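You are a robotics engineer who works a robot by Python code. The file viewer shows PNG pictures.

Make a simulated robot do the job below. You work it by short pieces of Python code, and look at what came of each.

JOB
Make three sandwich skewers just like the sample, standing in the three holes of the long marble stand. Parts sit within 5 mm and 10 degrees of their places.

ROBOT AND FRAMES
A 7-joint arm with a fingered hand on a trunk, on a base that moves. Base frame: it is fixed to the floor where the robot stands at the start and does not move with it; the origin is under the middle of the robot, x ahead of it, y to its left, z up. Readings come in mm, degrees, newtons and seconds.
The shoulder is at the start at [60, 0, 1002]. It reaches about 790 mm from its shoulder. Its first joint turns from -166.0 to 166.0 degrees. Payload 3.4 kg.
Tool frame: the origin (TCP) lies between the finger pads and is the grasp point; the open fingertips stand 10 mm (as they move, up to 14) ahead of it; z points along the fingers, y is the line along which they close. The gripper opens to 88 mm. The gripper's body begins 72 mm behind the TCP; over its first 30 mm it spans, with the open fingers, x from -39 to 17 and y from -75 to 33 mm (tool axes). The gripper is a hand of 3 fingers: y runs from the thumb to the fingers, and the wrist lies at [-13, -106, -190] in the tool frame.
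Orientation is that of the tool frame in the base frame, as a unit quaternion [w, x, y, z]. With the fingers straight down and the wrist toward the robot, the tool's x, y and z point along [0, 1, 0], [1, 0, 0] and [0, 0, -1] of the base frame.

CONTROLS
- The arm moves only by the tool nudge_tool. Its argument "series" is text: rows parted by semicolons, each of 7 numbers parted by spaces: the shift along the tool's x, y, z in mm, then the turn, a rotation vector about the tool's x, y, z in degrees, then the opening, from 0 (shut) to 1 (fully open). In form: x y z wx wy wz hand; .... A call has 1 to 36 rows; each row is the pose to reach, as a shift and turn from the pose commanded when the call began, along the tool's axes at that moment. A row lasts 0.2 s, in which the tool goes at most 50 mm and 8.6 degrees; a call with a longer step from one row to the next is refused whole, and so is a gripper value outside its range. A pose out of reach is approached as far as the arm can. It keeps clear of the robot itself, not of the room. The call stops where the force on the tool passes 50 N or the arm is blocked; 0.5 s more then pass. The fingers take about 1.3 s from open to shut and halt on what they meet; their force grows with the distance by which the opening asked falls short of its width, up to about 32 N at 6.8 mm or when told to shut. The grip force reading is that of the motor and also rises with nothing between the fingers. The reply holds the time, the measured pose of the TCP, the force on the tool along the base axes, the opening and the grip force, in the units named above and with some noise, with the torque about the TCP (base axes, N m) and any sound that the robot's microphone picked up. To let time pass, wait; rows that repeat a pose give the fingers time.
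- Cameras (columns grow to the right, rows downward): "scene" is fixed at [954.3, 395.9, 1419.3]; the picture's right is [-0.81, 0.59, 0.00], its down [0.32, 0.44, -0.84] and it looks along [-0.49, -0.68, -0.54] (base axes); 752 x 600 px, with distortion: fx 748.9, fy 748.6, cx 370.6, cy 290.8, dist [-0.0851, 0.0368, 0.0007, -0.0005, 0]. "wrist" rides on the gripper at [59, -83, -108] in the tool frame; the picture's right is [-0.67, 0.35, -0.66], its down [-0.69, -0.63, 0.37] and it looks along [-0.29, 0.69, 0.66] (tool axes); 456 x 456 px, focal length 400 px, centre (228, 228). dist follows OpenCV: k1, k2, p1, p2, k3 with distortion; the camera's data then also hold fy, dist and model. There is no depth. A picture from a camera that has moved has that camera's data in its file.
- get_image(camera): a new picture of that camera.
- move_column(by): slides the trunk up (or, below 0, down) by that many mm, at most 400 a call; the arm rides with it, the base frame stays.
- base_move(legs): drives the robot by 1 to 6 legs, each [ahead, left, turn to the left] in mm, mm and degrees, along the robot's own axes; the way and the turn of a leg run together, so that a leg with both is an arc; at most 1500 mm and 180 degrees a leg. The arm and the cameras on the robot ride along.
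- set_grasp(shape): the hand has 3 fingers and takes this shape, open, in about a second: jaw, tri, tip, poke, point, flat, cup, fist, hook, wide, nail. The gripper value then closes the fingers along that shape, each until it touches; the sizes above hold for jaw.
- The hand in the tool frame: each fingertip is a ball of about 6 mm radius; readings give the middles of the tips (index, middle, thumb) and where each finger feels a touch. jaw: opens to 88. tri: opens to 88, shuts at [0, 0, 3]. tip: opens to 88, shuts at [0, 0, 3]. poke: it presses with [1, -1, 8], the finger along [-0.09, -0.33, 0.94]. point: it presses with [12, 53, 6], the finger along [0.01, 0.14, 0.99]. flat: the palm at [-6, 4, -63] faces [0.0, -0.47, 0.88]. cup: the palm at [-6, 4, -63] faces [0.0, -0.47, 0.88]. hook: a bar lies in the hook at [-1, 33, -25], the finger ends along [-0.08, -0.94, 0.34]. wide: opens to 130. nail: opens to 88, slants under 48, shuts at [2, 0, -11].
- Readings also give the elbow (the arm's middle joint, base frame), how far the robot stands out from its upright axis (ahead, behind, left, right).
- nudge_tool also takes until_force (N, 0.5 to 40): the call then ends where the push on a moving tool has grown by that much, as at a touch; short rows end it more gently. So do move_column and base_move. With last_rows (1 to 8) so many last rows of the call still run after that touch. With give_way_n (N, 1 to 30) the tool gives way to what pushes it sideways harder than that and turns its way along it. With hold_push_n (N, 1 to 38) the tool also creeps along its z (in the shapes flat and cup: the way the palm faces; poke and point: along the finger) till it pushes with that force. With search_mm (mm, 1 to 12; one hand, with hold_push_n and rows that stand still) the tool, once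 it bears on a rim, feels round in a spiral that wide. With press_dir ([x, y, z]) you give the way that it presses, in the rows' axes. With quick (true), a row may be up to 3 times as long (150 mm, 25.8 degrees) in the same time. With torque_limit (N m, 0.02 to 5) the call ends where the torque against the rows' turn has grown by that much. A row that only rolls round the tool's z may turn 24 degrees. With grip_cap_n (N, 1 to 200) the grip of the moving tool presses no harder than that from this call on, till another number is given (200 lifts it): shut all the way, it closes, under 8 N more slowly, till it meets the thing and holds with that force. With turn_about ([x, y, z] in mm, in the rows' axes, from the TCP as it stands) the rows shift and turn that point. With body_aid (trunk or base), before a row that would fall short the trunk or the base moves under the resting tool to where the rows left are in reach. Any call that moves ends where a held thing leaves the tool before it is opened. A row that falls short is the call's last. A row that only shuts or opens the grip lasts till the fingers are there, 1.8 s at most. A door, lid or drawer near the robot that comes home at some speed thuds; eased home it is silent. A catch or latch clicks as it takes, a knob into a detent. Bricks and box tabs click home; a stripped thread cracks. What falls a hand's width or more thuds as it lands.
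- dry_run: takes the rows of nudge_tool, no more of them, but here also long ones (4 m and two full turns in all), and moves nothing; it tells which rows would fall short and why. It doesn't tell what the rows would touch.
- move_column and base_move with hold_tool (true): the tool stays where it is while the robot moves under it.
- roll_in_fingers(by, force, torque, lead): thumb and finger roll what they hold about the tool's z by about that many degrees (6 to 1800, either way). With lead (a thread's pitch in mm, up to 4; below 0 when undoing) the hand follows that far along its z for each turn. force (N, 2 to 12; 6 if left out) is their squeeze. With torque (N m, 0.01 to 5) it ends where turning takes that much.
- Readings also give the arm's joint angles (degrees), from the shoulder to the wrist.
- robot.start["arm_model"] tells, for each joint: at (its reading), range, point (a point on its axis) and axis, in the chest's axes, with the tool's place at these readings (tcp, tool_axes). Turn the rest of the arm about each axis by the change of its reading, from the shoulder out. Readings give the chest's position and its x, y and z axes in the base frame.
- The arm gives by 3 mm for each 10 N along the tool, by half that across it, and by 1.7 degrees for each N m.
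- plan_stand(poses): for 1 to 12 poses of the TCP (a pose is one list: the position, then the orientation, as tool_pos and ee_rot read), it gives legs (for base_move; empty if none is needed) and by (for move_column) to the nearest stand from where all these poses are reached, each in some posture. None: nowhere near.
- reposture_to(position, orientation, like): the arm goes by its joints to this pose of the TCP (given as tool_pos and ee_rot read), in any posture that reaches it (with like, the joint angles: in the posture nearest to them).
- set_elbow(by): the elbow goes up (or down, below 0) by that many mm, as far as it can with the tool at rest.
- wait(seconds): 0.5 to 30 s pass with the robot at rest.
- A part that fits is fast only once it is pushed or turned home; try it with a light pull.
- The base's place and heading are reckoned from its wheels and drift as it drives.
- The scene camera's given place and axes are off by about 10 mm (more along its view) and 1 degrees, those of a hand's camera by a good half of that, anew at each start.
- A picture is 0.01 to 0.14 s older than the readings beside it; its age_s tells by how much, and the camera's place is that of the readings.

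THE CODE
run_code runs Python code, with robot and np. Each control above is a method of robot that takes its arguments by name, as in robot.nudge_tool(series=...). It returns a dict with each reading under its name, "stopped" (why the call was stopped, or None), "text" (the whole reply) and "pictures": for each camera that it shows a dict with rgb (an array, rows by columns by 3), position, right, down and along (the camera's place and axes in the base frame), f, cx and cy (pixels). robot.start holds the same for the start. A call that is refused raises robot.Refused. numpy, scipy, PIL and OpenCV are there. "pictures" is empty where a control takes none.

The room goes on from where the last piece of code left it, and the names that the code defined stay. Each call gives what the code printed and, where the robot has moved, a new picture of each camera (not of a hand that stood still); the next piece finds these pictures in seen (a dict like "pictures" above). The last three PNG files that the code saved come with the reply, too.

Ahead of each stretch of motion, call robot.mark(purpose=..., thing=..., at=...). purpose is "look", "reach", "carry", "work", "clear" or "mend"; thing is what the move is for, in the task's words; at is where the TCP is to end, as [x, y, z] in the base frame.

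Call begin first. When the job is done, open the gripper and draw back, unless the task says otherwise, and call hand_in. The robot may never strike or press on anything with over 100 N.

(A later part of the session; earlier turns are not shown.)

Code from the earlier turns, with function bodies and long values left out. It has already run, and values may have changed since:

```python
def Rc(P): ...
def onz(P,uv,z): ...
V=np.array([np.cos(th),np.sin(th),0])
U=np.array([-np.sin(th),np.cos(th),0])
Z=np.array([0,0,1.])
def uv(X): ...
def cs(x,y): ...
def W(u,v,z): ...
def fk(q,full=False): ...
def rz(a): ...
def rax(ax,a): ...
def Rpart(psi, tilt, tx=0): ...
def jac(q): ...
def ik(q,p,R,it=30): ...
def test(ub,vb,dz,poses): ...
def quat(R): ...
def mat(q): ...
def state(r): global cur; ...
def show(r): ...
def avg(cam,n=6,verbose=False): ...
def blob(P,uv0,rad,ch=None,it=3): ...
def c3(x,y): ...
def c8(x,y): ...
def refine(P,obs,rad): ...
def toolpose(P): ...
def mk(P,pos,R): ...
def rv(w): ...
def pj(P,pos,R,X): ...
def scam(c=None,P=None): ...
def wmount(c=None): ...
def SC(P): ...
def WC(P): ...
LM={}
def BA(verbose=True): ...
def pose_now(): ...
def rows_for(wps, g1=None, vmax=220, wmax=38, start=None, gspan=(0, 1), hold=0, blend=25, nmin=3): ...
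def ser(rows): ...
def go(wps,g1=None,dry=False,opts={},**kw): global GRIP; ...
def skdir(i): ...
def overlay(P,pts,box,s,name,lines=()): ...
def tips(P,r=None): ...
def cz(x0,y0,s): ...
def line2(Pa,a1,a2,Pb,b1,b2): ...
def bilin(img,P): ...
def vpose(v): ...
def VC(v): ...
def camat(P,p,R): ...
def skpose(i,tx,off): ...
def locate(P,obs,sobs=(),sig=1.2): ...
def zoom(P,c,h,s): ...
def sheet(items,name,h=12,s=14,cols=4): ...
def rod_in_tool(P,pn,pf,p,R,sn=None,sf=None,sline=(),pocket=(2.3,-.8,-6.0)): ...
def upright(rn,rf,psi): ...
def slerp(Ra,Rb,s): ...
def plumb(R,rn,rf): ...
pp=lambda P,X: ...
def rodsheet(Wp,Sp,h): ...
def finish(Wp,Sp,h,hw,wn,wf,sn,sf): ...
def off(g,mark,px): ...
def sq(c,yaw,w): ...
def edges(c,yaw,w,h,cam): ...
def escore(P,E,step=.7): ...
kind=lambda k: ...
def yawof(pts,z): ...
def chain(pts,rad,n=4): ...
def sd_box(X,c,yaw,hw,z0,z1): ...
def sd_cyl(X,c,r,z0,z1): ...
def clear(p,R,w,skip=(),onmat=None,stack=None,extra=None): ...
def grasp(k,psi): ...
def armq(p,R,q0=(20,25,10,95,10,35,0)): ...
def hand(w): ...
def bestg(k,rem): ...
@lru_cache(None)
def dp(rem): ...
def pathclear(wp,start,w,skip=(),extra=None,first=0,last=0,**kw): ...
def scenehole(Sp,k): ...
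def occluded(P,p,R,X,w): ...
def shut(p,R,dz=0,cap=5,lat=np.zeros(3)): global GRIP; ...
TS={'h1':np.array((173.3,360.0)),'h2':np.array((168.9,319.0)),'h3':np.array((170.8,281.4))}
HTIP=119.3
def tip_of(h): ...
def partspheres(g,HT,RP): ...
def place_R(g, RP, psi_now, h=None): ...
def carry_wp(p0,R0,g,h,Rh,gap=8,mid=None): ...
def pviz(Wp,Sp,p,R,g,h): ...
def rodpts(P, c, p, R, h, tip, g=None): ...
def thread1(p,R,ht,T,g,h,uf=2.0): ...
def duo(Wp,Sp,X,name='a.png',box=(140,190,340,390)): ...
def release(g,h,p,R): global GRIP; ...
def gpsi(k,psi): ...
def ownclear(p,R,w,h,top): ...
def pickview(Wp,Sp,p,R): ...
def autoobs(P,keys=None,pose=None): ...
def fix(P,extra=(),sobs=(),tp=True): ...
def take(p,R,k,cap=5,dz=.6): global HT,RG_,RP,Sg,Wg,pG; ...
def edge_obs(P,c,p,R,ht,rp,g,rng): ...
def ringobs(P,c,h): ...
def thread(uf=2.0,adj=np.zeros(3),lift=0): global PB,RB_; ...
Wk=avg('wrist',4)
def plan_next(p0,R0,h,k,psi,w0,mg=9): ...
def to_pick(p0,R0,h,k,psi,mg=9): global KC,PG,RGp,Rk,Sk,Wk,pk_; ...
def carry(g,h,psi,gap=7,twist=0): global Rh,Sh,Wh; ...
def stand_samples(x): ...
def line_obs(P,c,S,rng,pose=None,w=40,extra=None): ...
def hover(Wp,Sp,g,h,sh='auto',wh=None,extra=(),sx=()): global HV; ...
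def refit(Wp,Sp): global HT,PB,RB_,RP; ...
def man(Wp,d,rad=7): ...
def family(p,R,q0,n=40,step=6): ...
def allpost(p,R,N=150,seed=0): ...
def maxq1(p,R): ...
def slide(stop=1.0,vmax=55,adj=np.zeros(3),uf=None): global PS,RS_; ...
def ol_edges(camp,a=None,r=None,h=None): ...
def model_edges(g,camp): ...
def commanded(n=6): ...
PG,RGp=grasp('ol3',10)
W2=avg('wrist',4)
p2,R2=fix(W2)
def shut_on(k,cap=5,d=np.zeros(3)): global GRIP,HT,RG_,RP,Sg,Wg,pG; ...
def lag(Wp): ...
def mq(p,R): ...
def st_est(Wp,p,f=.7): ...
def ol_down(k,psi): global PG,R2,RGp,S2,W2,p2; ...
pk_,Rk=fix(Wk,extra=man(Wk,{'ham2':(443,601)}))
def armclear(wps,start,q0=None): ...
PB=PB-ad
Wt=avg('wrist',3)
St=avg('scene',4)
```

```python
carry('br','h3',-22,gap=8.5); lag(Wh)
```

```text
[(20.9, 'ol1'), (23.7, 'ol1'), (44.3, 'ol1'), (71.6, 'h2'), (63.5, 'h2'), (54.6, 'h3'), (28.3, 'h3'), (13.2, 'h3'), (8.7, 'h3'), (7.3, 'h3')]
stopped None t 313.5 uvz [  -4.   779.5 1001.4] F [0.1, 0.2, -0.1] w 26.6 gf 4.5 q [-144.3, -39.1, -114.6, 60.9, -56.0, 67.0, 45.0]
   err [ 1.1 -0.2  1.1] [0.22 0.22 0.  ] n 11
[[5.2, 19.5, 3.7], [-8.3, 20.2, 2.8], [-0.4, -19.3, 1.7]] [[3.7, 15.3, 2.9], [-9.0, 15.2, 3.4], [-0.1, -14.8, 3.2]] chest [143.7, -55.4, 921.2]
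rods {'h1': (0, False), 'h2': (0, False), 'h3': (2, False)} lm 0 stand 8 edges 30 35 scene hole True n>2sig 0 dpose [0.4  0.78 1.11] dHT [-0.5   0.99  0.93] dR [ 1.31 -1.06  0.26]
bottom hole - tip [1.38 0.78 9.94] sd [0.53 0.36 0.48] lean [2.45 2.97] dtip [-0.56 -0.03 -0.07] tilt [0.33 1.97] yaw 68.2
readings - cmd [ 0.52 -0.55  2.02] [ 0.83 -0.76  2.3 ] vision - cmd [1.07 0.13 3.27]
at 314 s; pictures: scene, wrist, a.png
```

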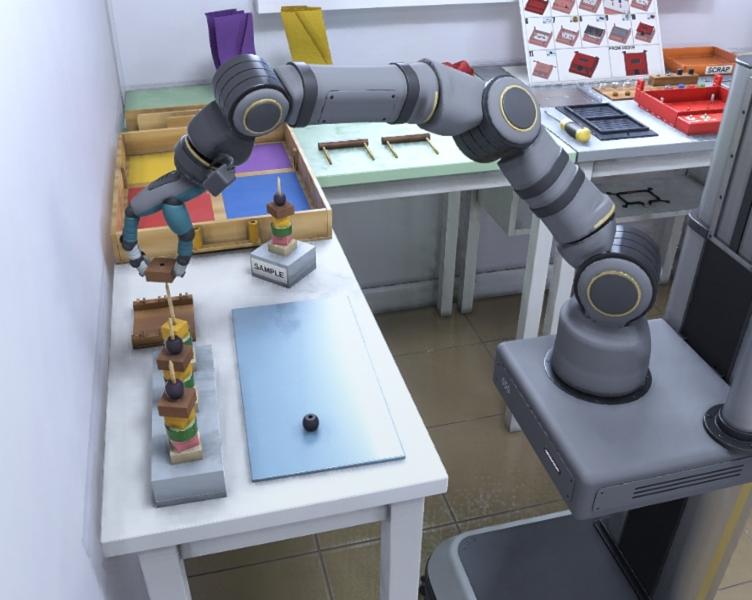

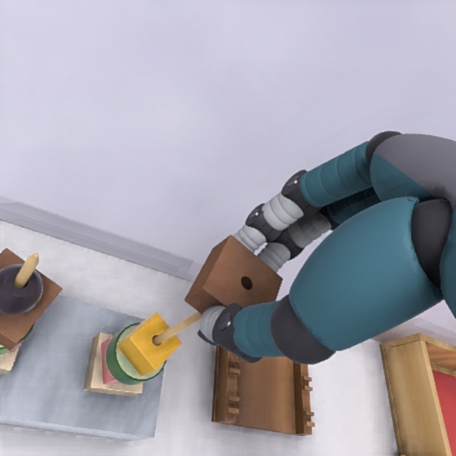

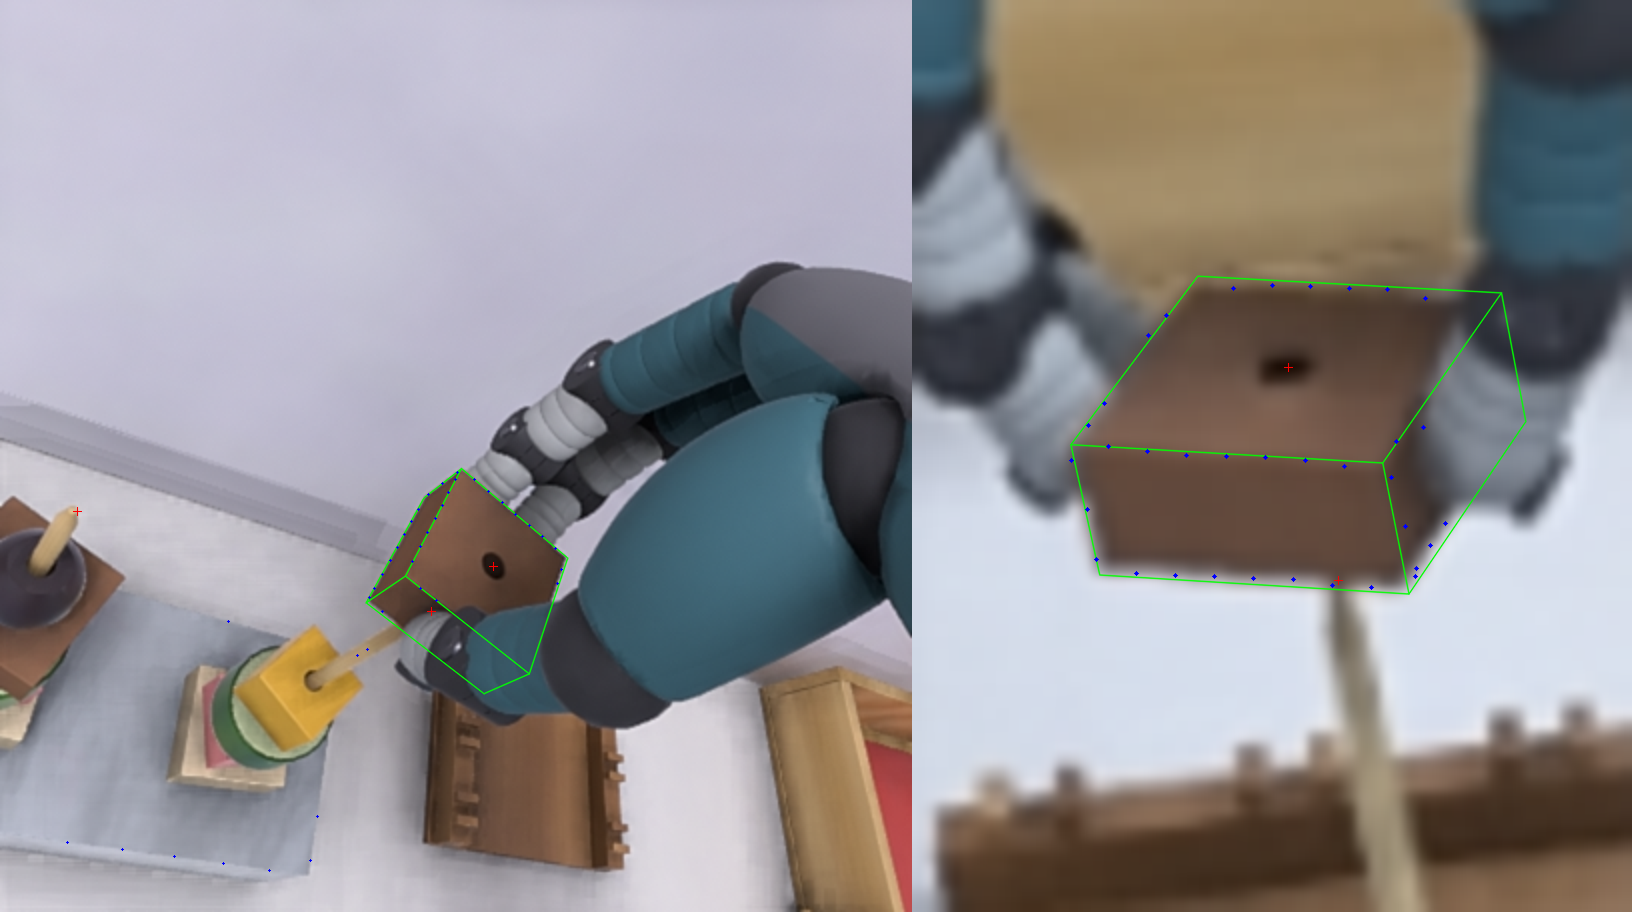

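```python
hover(Wh,Sh,'br','h3',extra=[(tip_of('h2'),np.array([36.6,254.4]),1.0)])
c=camat(Wh,HV['p'],HV['R']); T=HV['T']
overlay(c,[tip_of('h2')]+[LM['h3']+(T-LM['h3'])*z/HTIP for z in(62,75,85,95,105)],(20,230,230,380),6,'a.png')
```

```text
rods {'h1': (0, False), 'h2': (0, False), 'h3': (2, False)} lm 1 stand 7 edges 29 35 scene hole True n>2sig 1 dpose [-0.11  0.9   0.74] dHT [-0.44  0.87  0.81] dR [ 1.36 -1.13  0.22]
bottom hole - tip [1.32 0.8  9.73] sd [0.55 0.36 0.44] lean [2.09 2.95] dtip [-0.92 -0.04 -0.11] tilt [0.3  2.07] yaw 68.2
at 314 s; pictures: a.png
```

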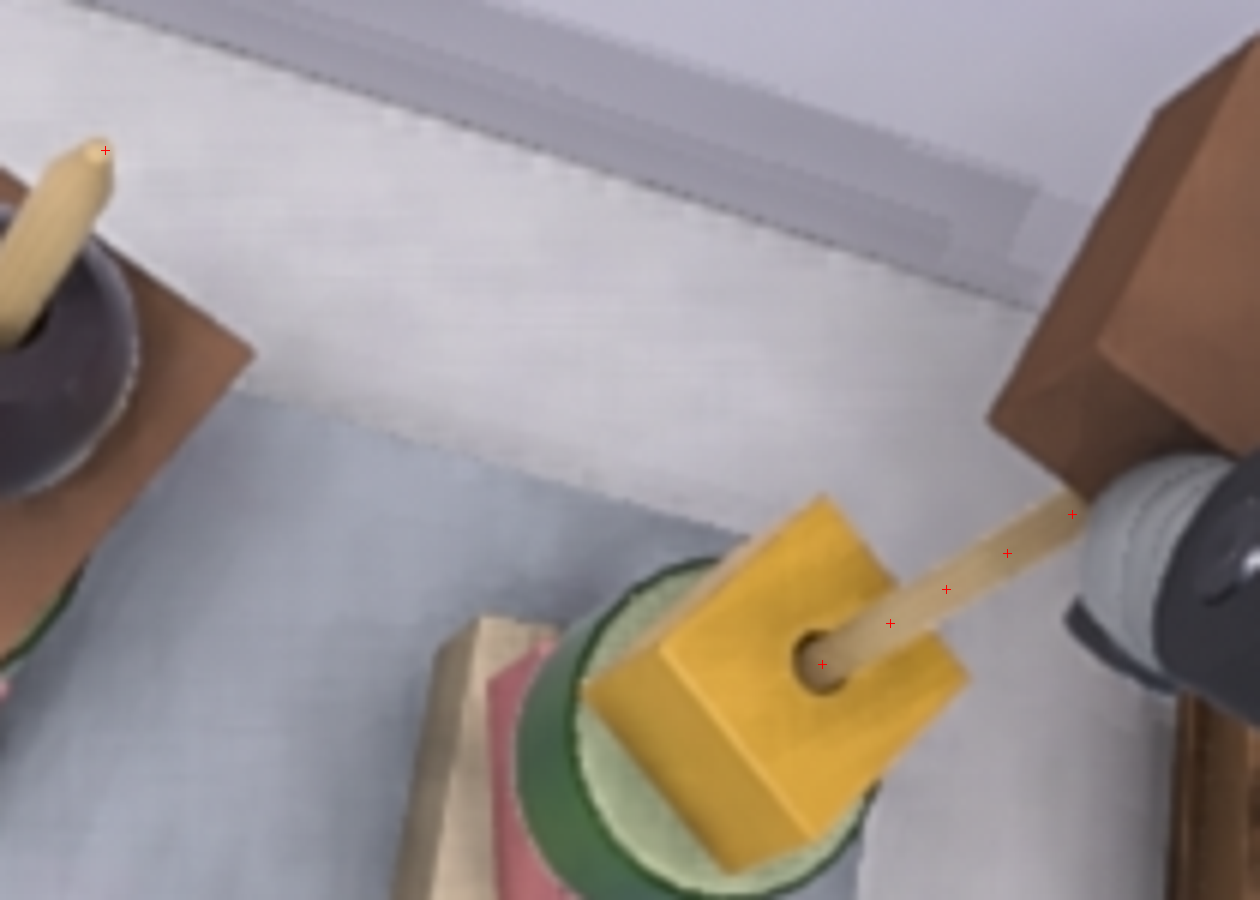

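```python
ad=.3*U-.3*V+1.3*Z; ok=thread(adj=ad); print(ok); PB=PB-ad
Wt=avg('wrist',3);St=avg('scene',4);duo(Wt,St,PB)
```

```text
stopped None t 315.7 uvz [ -8.  779.1 969.1] F [-0.4, -0.6, -0.1] w 26.6 gf 5.5 q [-139.1, -37.7, -114.2, 70.8, -56.7, 59.3, 49.4]
   err [-0.4 -0.6 -1.4] [ 0.04 -0.14 -0.05] n 9
[[5.2, 19.5, 3.7], [-8.3, 20.2, 2.8], [-0.4, -19.3, 1.7]] [[4.9, 15.0, 3.1], [-9.2, 14.5, 3.3], [-0.2, -14.3, 2.9]]
True
at 316 s; pictures: scene, wrist, a.png
```

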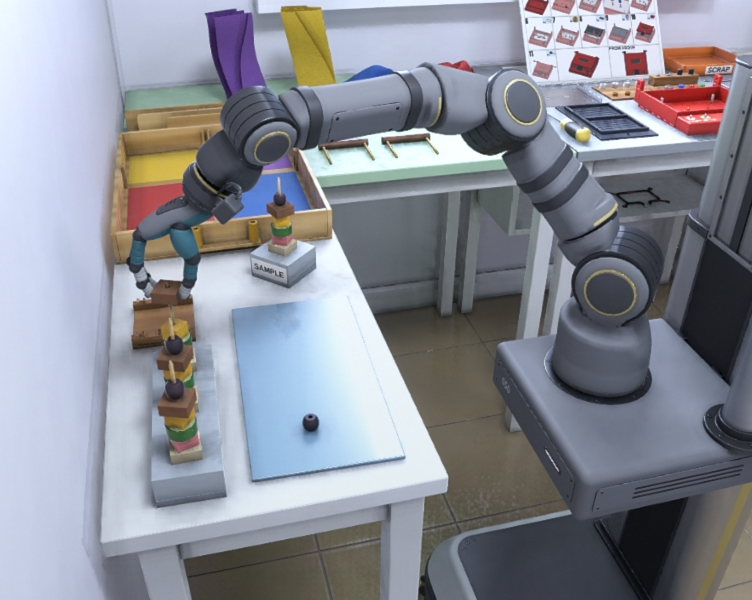

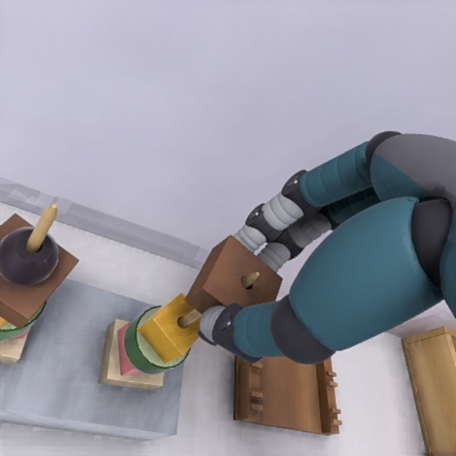

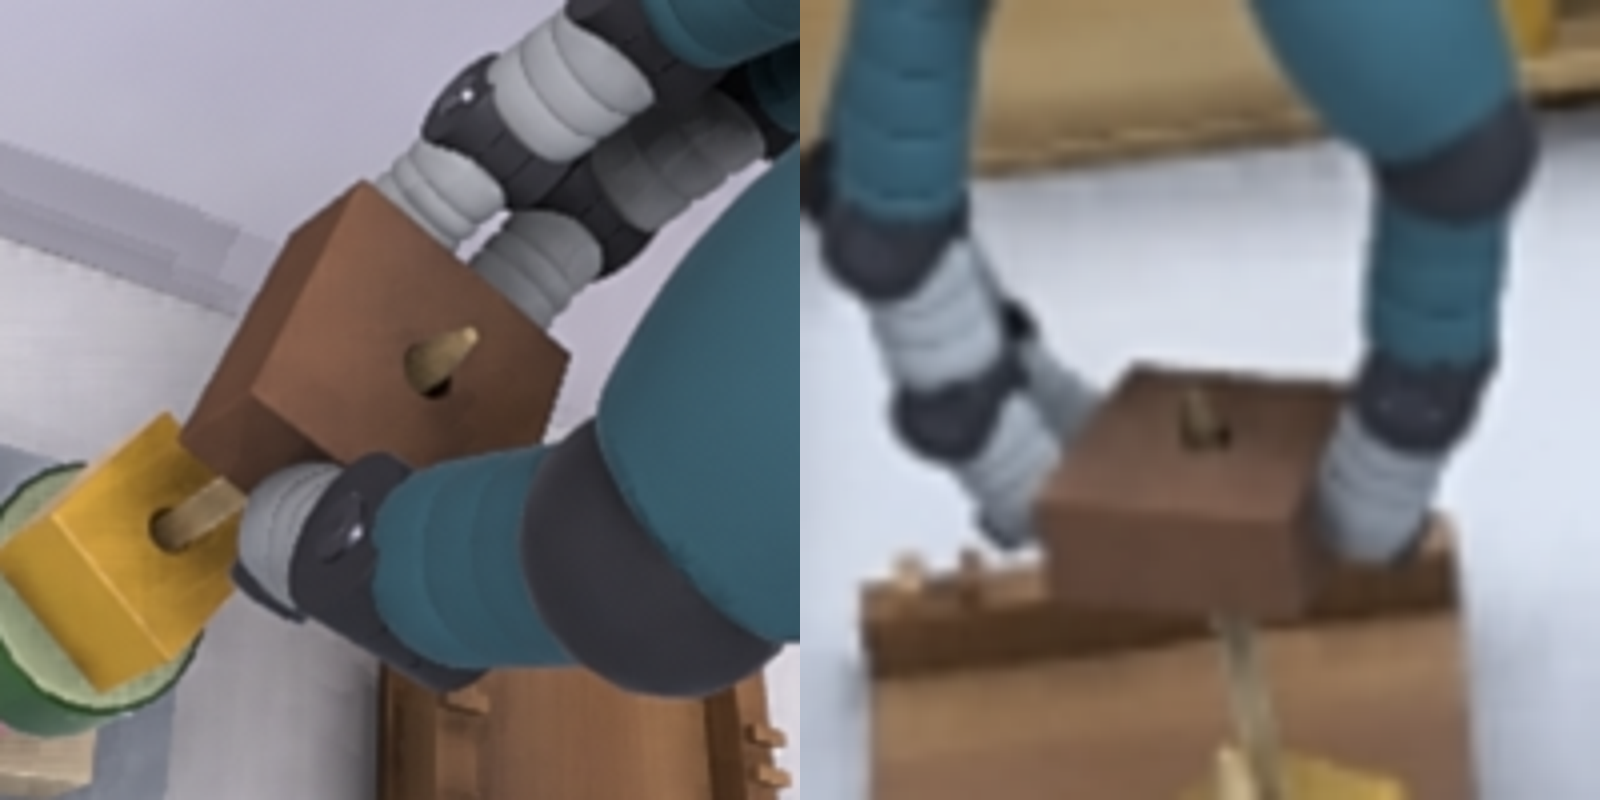

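```python
PB=PB-.8*Z
slide(stop=.6)
Wt=avg('wrist',3);St=avg('scene',4);duo(Wt,St,PS)
```

```text
clear (np.float64(39.4), 'h2') own 12.8 low 1.4
stopped None t 317.3 uvz [ -6.6 776.6 933.5] F [-0.1, 0.1, -0.3] w 26.6 gf 5.0 q [-138.2, -37.2, -117.3, 77.5, -57.4, 53.1, 53.0]
   err [ 0.7  2.  -1. ] [ 0.02 -0.06  0.02] n 6
[[5.2, 19.5, 3.7], [-8.3, 20.2, 2.8], [-0.4, -19.3, 1.7]] [[5.3, 15.2, 2.6], [-9.8, 14.7, 3.6], [0.4, -15.1, 3.2]]
at 317 s; pictures: scene, wrist, a.png
```

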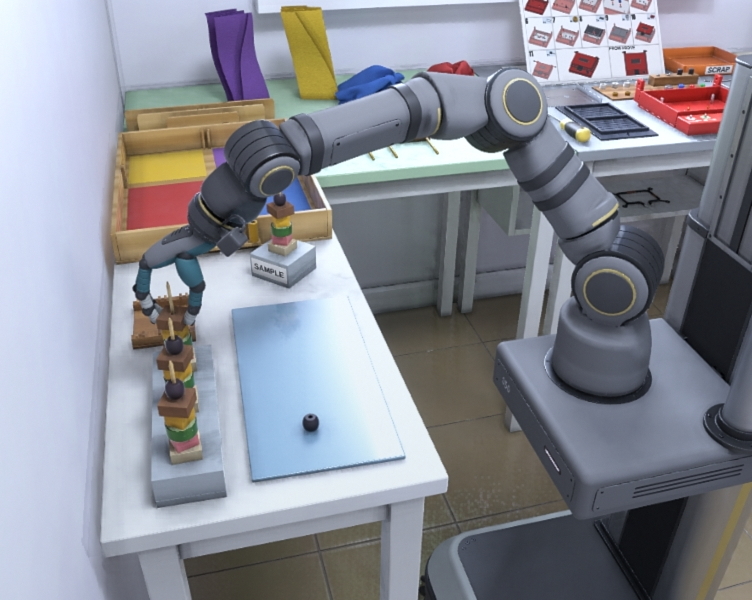

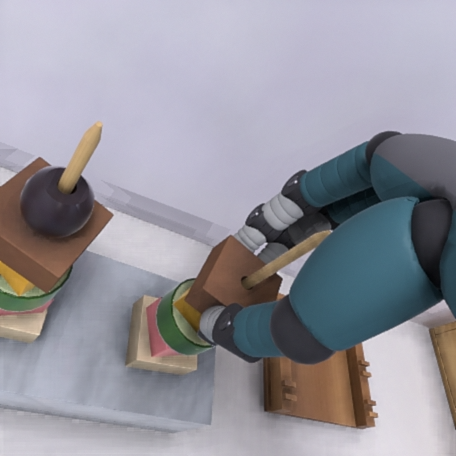

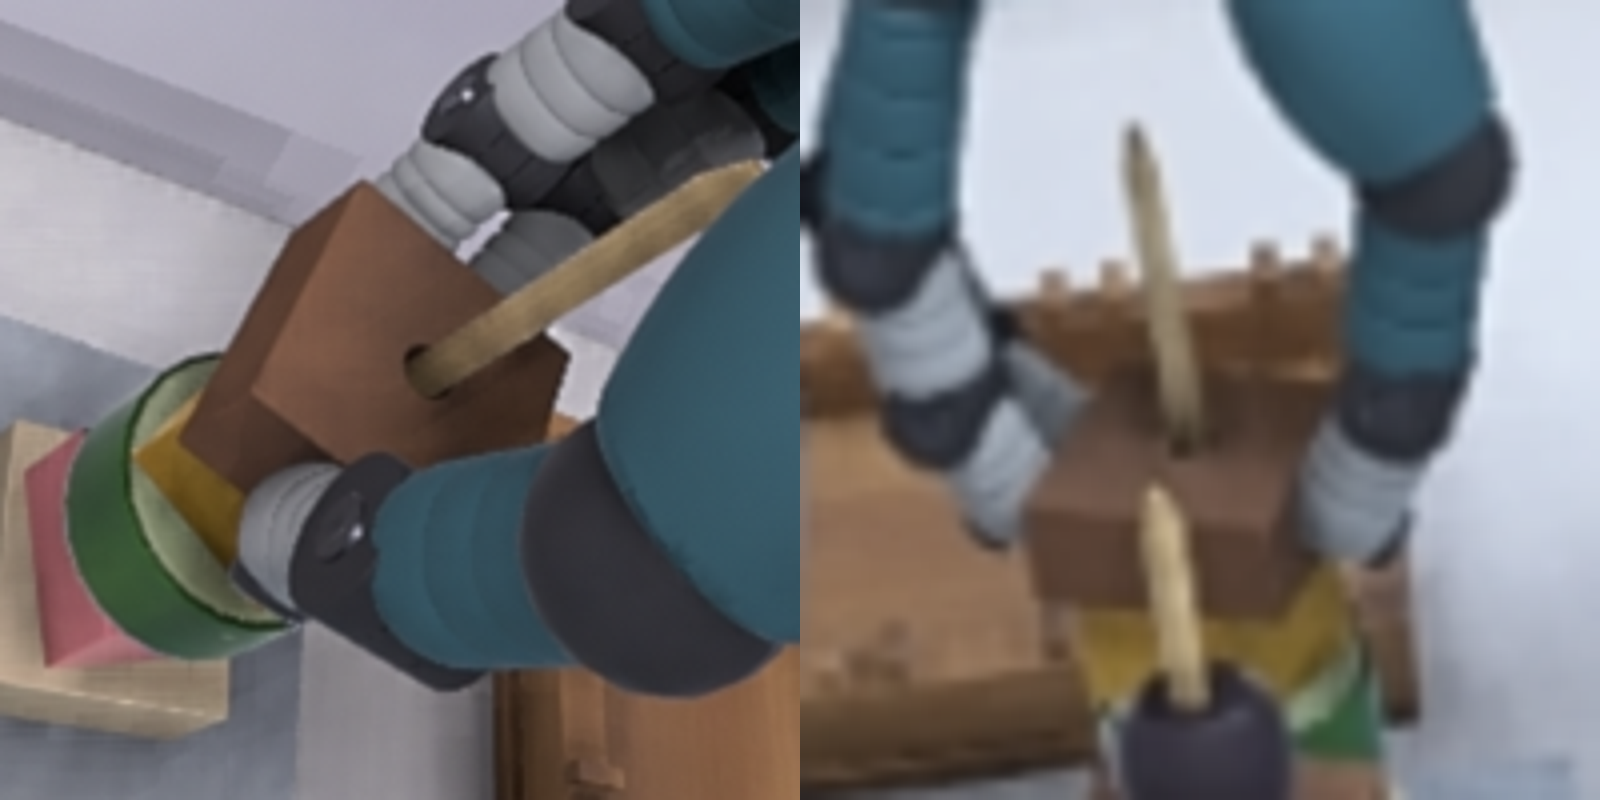

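```python
release('br','h3',PS,RS_)
to_pick(PS,RS_,'h3','ol1',-10,mg=10)
```

```text
stopped None t 318.6 uvz [ -6.6 776.6 933.6] F [-1.2, 0.5, 0.2] w 36.8 gf 0.0 q [-138.2, -37.2, -117.3, 77.5, -57.4, 53.1, 53.0]
[[4.9, 25.1, 3.6], [-9.9, 24.1, 2.7], [0.4, -26.2, 2.4]] None
plan ((np.float64(1.591191414233947), 'h3'), (55, 24, 35, 0, 0.2), 12) grasp clearance 57.5
stopped None t 321.3 uvz [ 98.3 637.9 857. ] F [0.5, -0.6, 0.4] w 26.9 gf 0.0 q [-125.6, -11.8, -104.0, 118.3, -53.6, 35.8, 67.1]
   err [-0.1 -2.2 -2. ] [ 0.01 -0.13  0.21] n 13
elbow [ -25.  277. 1176.] chest [142.5, -57.0, 922.4]
fix [] [0. 0. 0.] maxres 0.0
off [-0.72 -1.64 18.55]
at 321 s; pictures: scene, wrist, a.png
```

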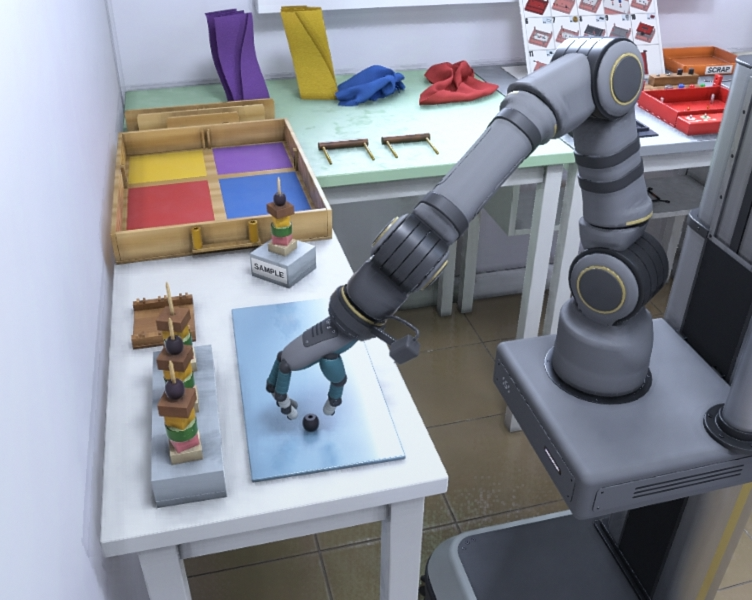

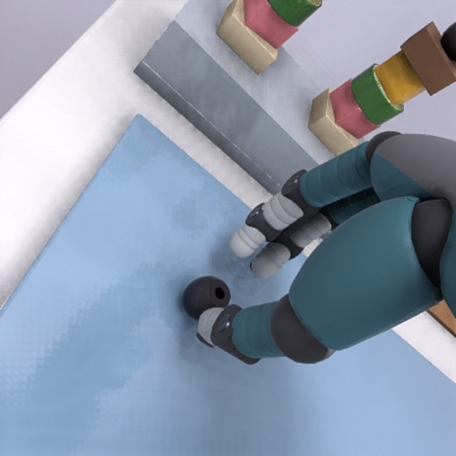

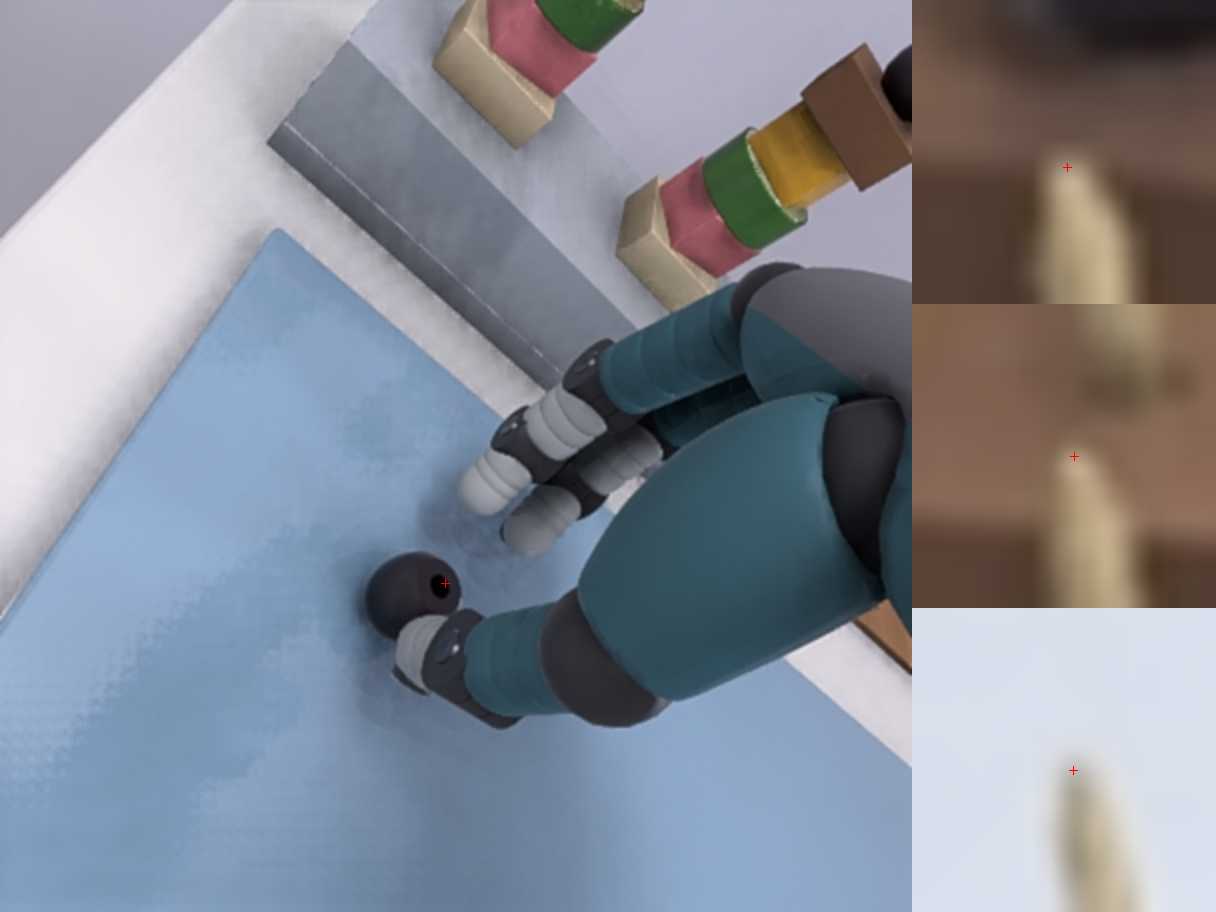

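```python
TS['h3']=np.array([166.25,281.65]); print(uv(tip_of('h3')-LM['h3']))
LM['ol1']=LM['ol1']+.2*U+.6*V
pk_,Rk=fix(Wk,extra=man(Wk,{'ol1':(439,586)})); print(uv(pk_-PG))
ol_down('ol1',-10)
p2,R2=fix(W2,extra=[(LM['ol1'],blob(W2,pp(camat(W2,p2,R2),LM['ol1']),8,it=6),.4)]); print('olive centre in tool',R2.T@(LM['ol1']-9*Z-p2))
```

```text
[  2.21   2.72 119.31]
ol1 [219.25 292.75] [219.37 292.86]
fix [] [-0.23  1.29  1.12] maxres 1.1
[-0.95 -0.35 19.66]
olive shift [ 0.04 -0.07  0.  ]
lag [ 0.37 -1.07 -1.07]
stopped None t 322.5 uvz [ 99.6 637.9 837.7] F [-0.2, -0.1, -0.1] w 26.9 gf 0.1 q [-131.8, -14.8, -109.6, 119.8, -61.2, 35.1, 73.8]
   err [ 0.  -2.1 -1.6] [-0.09 -0.01  0.34] n 6
[[5.1, 20.2, 3.9], [-8.5, 20.7, 2.8], [0.3, -19.9, 2.9]] None
fix [] [0. 0. 0.] maxres 0.0
actual [-0.12 -1.89 -1.41] olive centre in tool [-0.98 -0.79  1.57]
fix [] [0.13 1.52 1.19] maxres 1.4
olive centre in tool [-1.75  0.36  2.76]
at 323 s; pictures: scene, wrist, a.png
```

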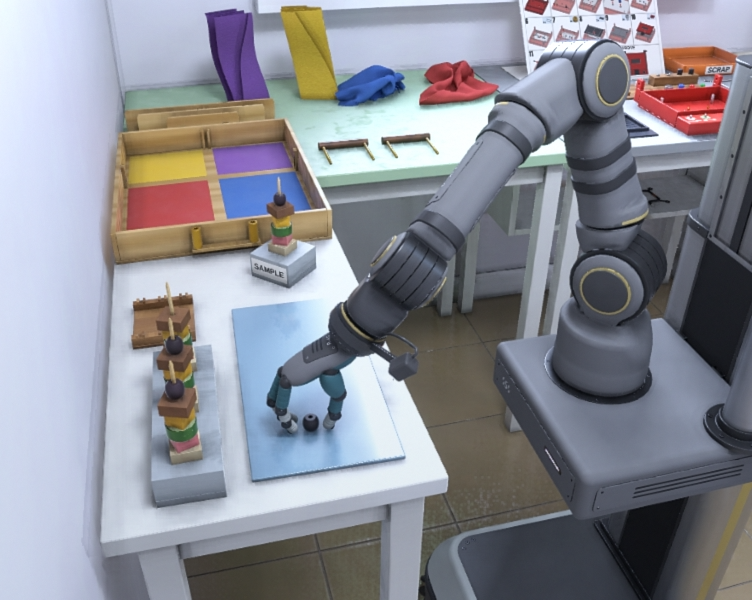

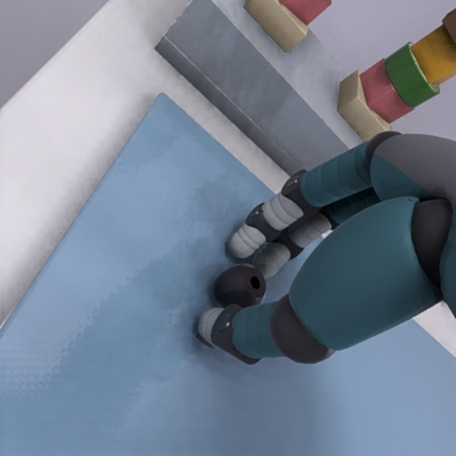

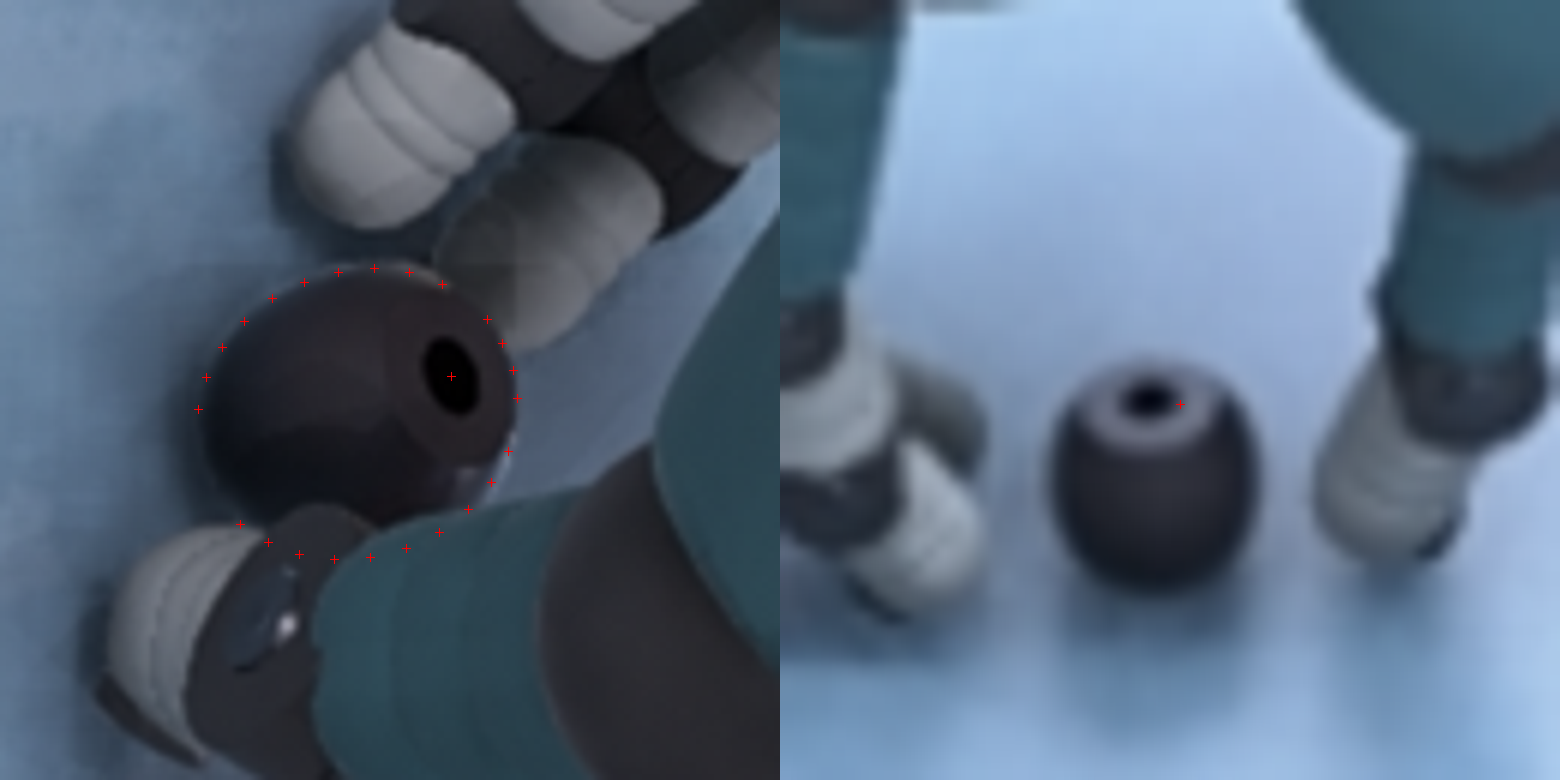

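```python
shut_on('ol1')
pG,RG_=p2,R2; c=camat(Wg,pG,RG_); top=onz(c,blob(Wg,pp(c,LM['ol1']),9,it=6),LM['ol1'][2]); HT=RG_.T@(top-pG); RP=RG_.T; print(HT)
```

```text
stopped None t 323.8 uvz [ 99.5 637.9 837.8] F [-0.1, 0.0, -0.2] w 10.9 gf 5.1 q [-131.8, -14.8, -109.6, 119.8, -61.2, 35.1, 73.8]
[[5.1, 10.0, 4.5], [-9.0, 12.2, 3.0], [0.5, -13.1, 2.1]] [[3.0, 5.9, 4.4], [-8.7, 7.8, 3.1], [-0.7, -8.5, 2.8]]
fix [] [0.88 1.04 0.03] maxres 1.3
off [ 0.68 -0.81 -1.28] part moved [-0.71 -0.95  0.  ] HT [-3.2  0.1 -7.3]
[-3.9   1.1  -6.24]
at 324 s; pictures: scene, wrist, a.png
```

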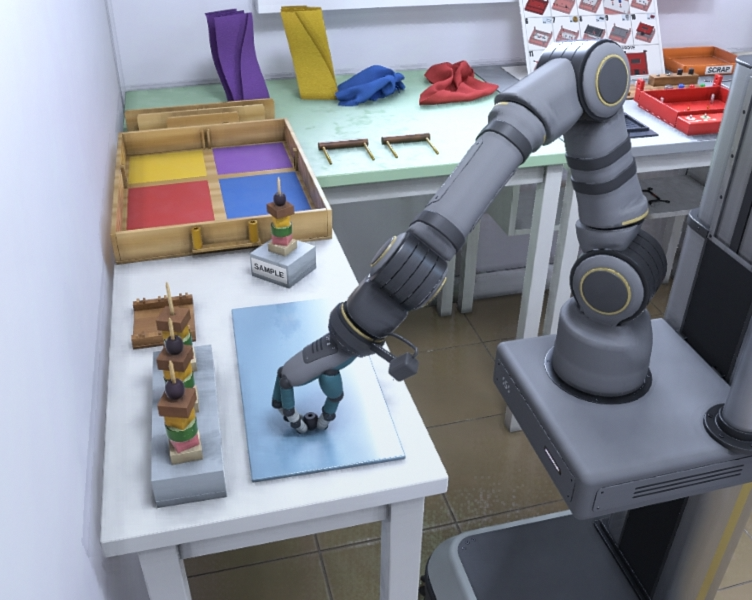

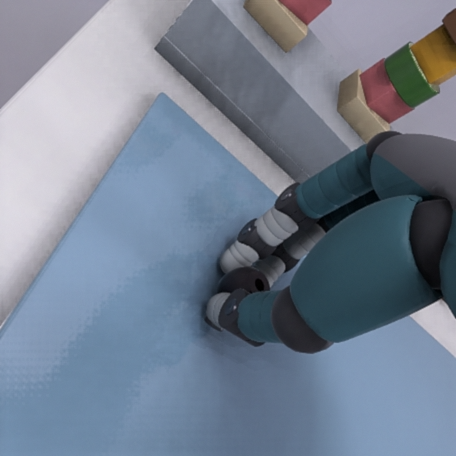

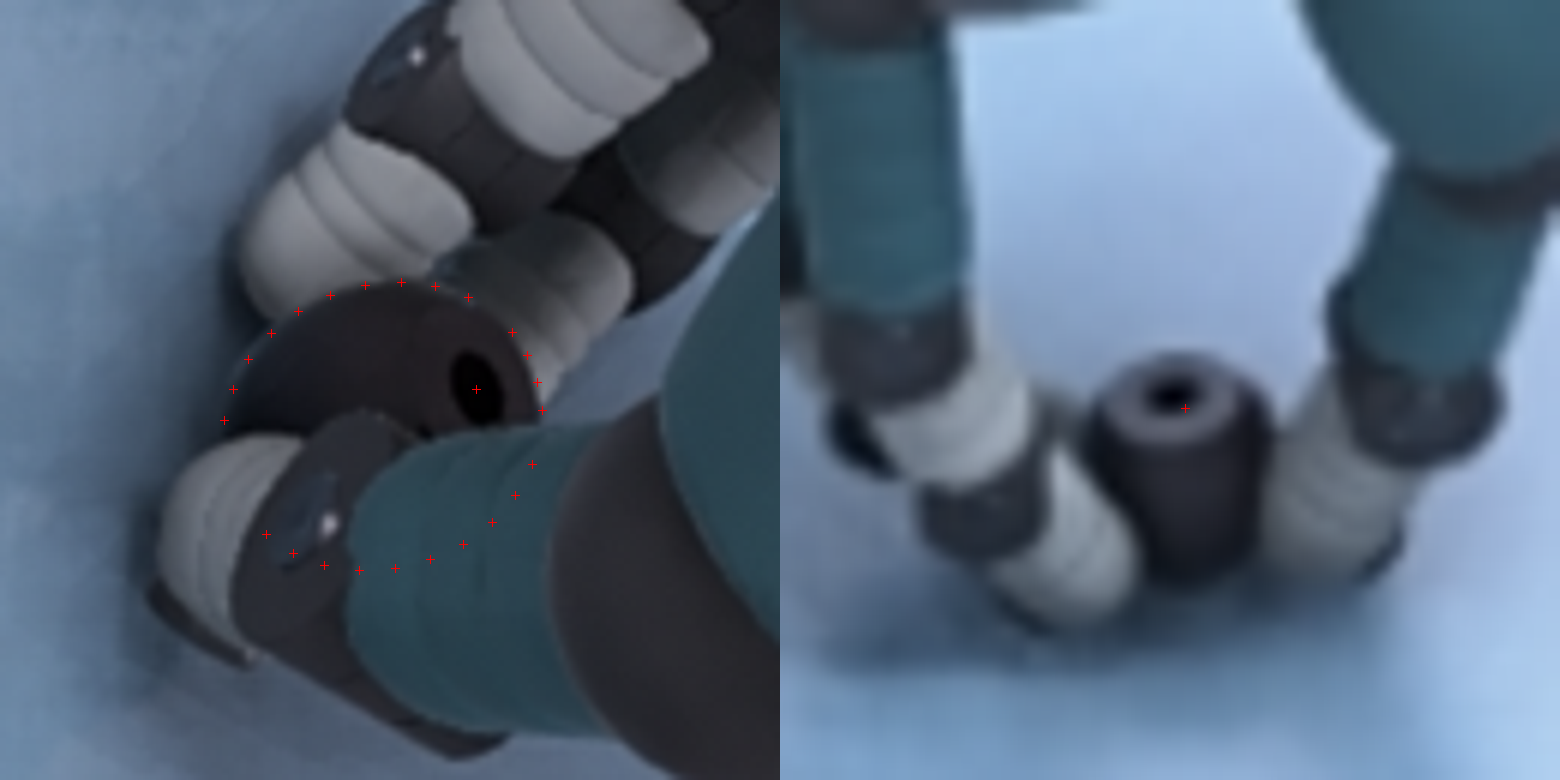

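```python
HT=np.array([-3.45,.45,-6.9])
carry('ol','h3',0,gap=8.5); lag(Wh)
```

```text
[(59.9, 'stand'), (62.9, 'stand'), (52.8, 'h2'), (38.7, 'h2'), (39.2, 'h2'), (42.5, 'h2'), (28.7, 'h3'), (14.2, 'h3'), (8.2, 'h3'), (6.8, 'h3')]
stopped None t 326.2 uvz [ -4.8 778.4 999.7] F [-0.6, 0.7, 0.5] w 9.9 gf 4.6 q [-141.0, -42.4, -109.4, 59.2, -51.3, 65.5, 18.5]
   err [-0.7 -0.1  1. ] [ 0.33  0.25 -0.1 ] n 11
[[5.2, 8.1, 2.9], [-9.0, 12.2, 3.0], [0.2, -13.0, 3.1]] [[3.0, 5.4, 3.2], [-7.8, 8.0, 2.7], [-1.7, -9.3, 3.1]] chest [142.8, -57.3, 922.6]
rods {'h1': (0, False), 'h2': (1, False), 'h3': (2, False)} lm 0 stand 5 edges 14 22 scene hole True n>2sig 0 dpose [-0.26 -0.74  1.54] dHT [-0.88 -0.33 -0.2 ] dR [ 1.76 -0.82 -0.  ]
bottom hole - tip [-2.14 -2.03 10.61] sd [0.37 0.36 0.42] lean [2.01 2.72] dtip [-0.2  -0.   -0.03] tilt [0.56 2.17] yaw 9.9
readings - cmd [-0.22  1.01  1.33] [-0.71  0.58  0.1 ] vision - cmd [-0.73  0.06  2.26]
at 326 s; pictures: scene, wrist, a.png
```

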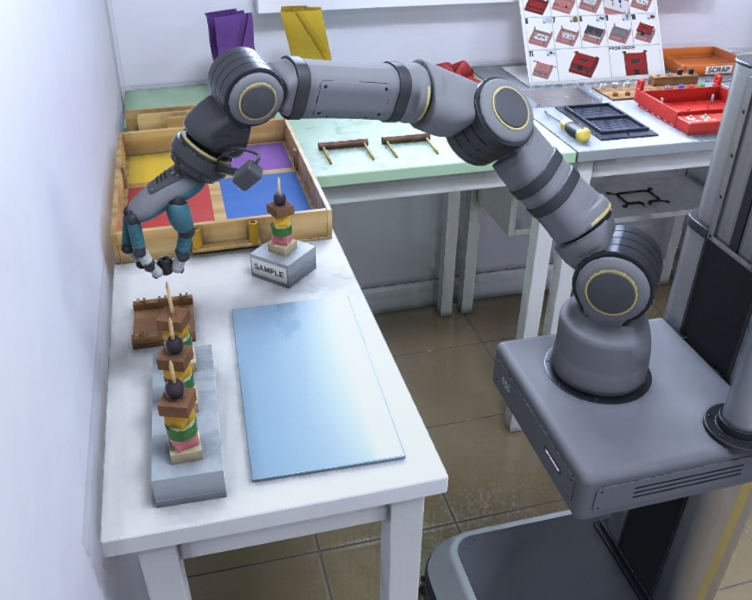

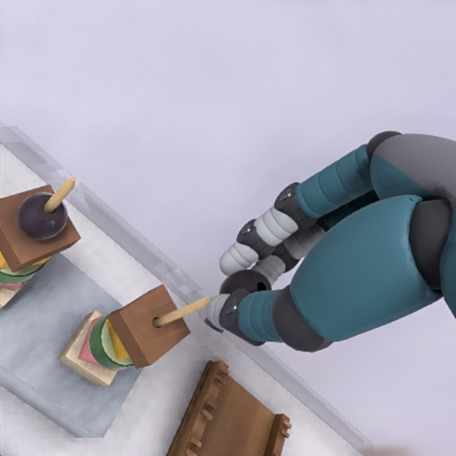

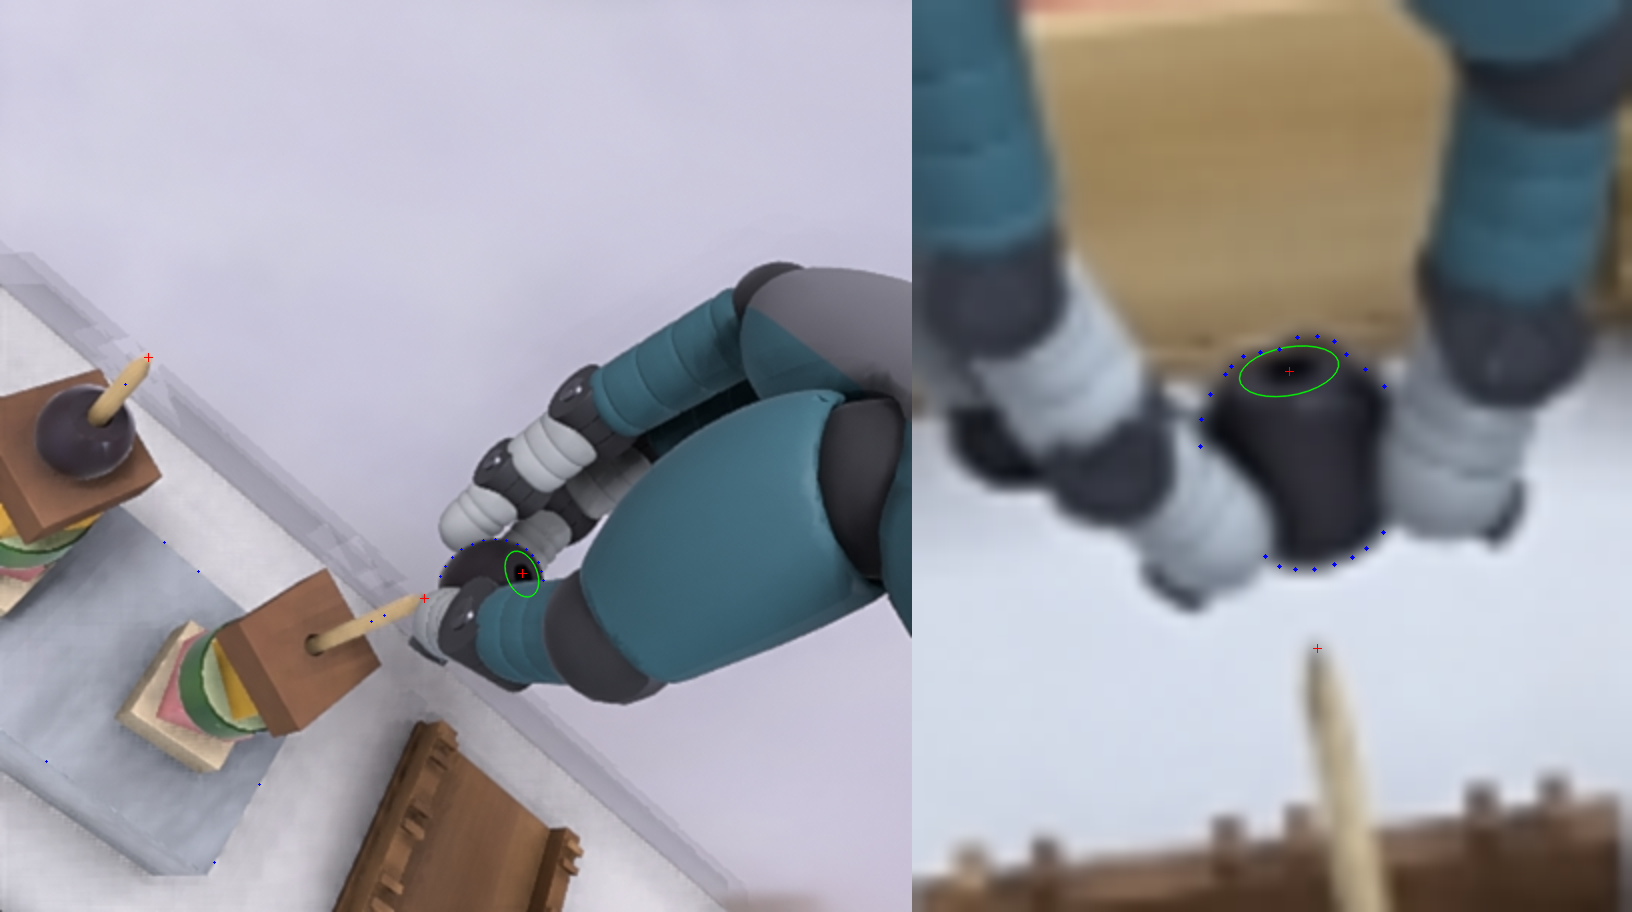

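```python
cen=HV['ht']-HV['rp']@Z*9; HV['rp']=slerp(RP,HV['rp'],.6); HV['ht']=cen+HV['rp']@Z*9
print(uv(HV['p']+HV['R']@(HV['ht']-HV['rp']@Z*18)-HV['T']))
ad=-.1*U+.1*V+.5*Z; ok=thread(uf=1.7,adj=ad); print(ok); PB=PB-ad
Wt=avg('wrist',3);St=avg('scene',4);duo(Wt,St,PB)
```

```text
[-2.09 -1.92 10.61]
stopped None t 328.6 uvz [ -2.1 779.4 965.3] F [-0.2, -0.3, 0.9] w 10.2 gf 5.0 q [-138.1, -42.7, -110.1, 67.1, -52.7, 59.2, 22.0]
   err [ 0.7 -0.2 -1.4] [-0.22 -0.32 -0.1 ] n 10
[[5.5, 9.0, 2.8], [-9.0, 12.2, 3.0], [0.2, -13.0, 3.1]] [[2.8, 5.7, 2.3], [-7.5, 8.1, 3.3], [-1.6, -8.7, 2.4]]
True
at 329 s; pictures: scene, wrist, a.png
```

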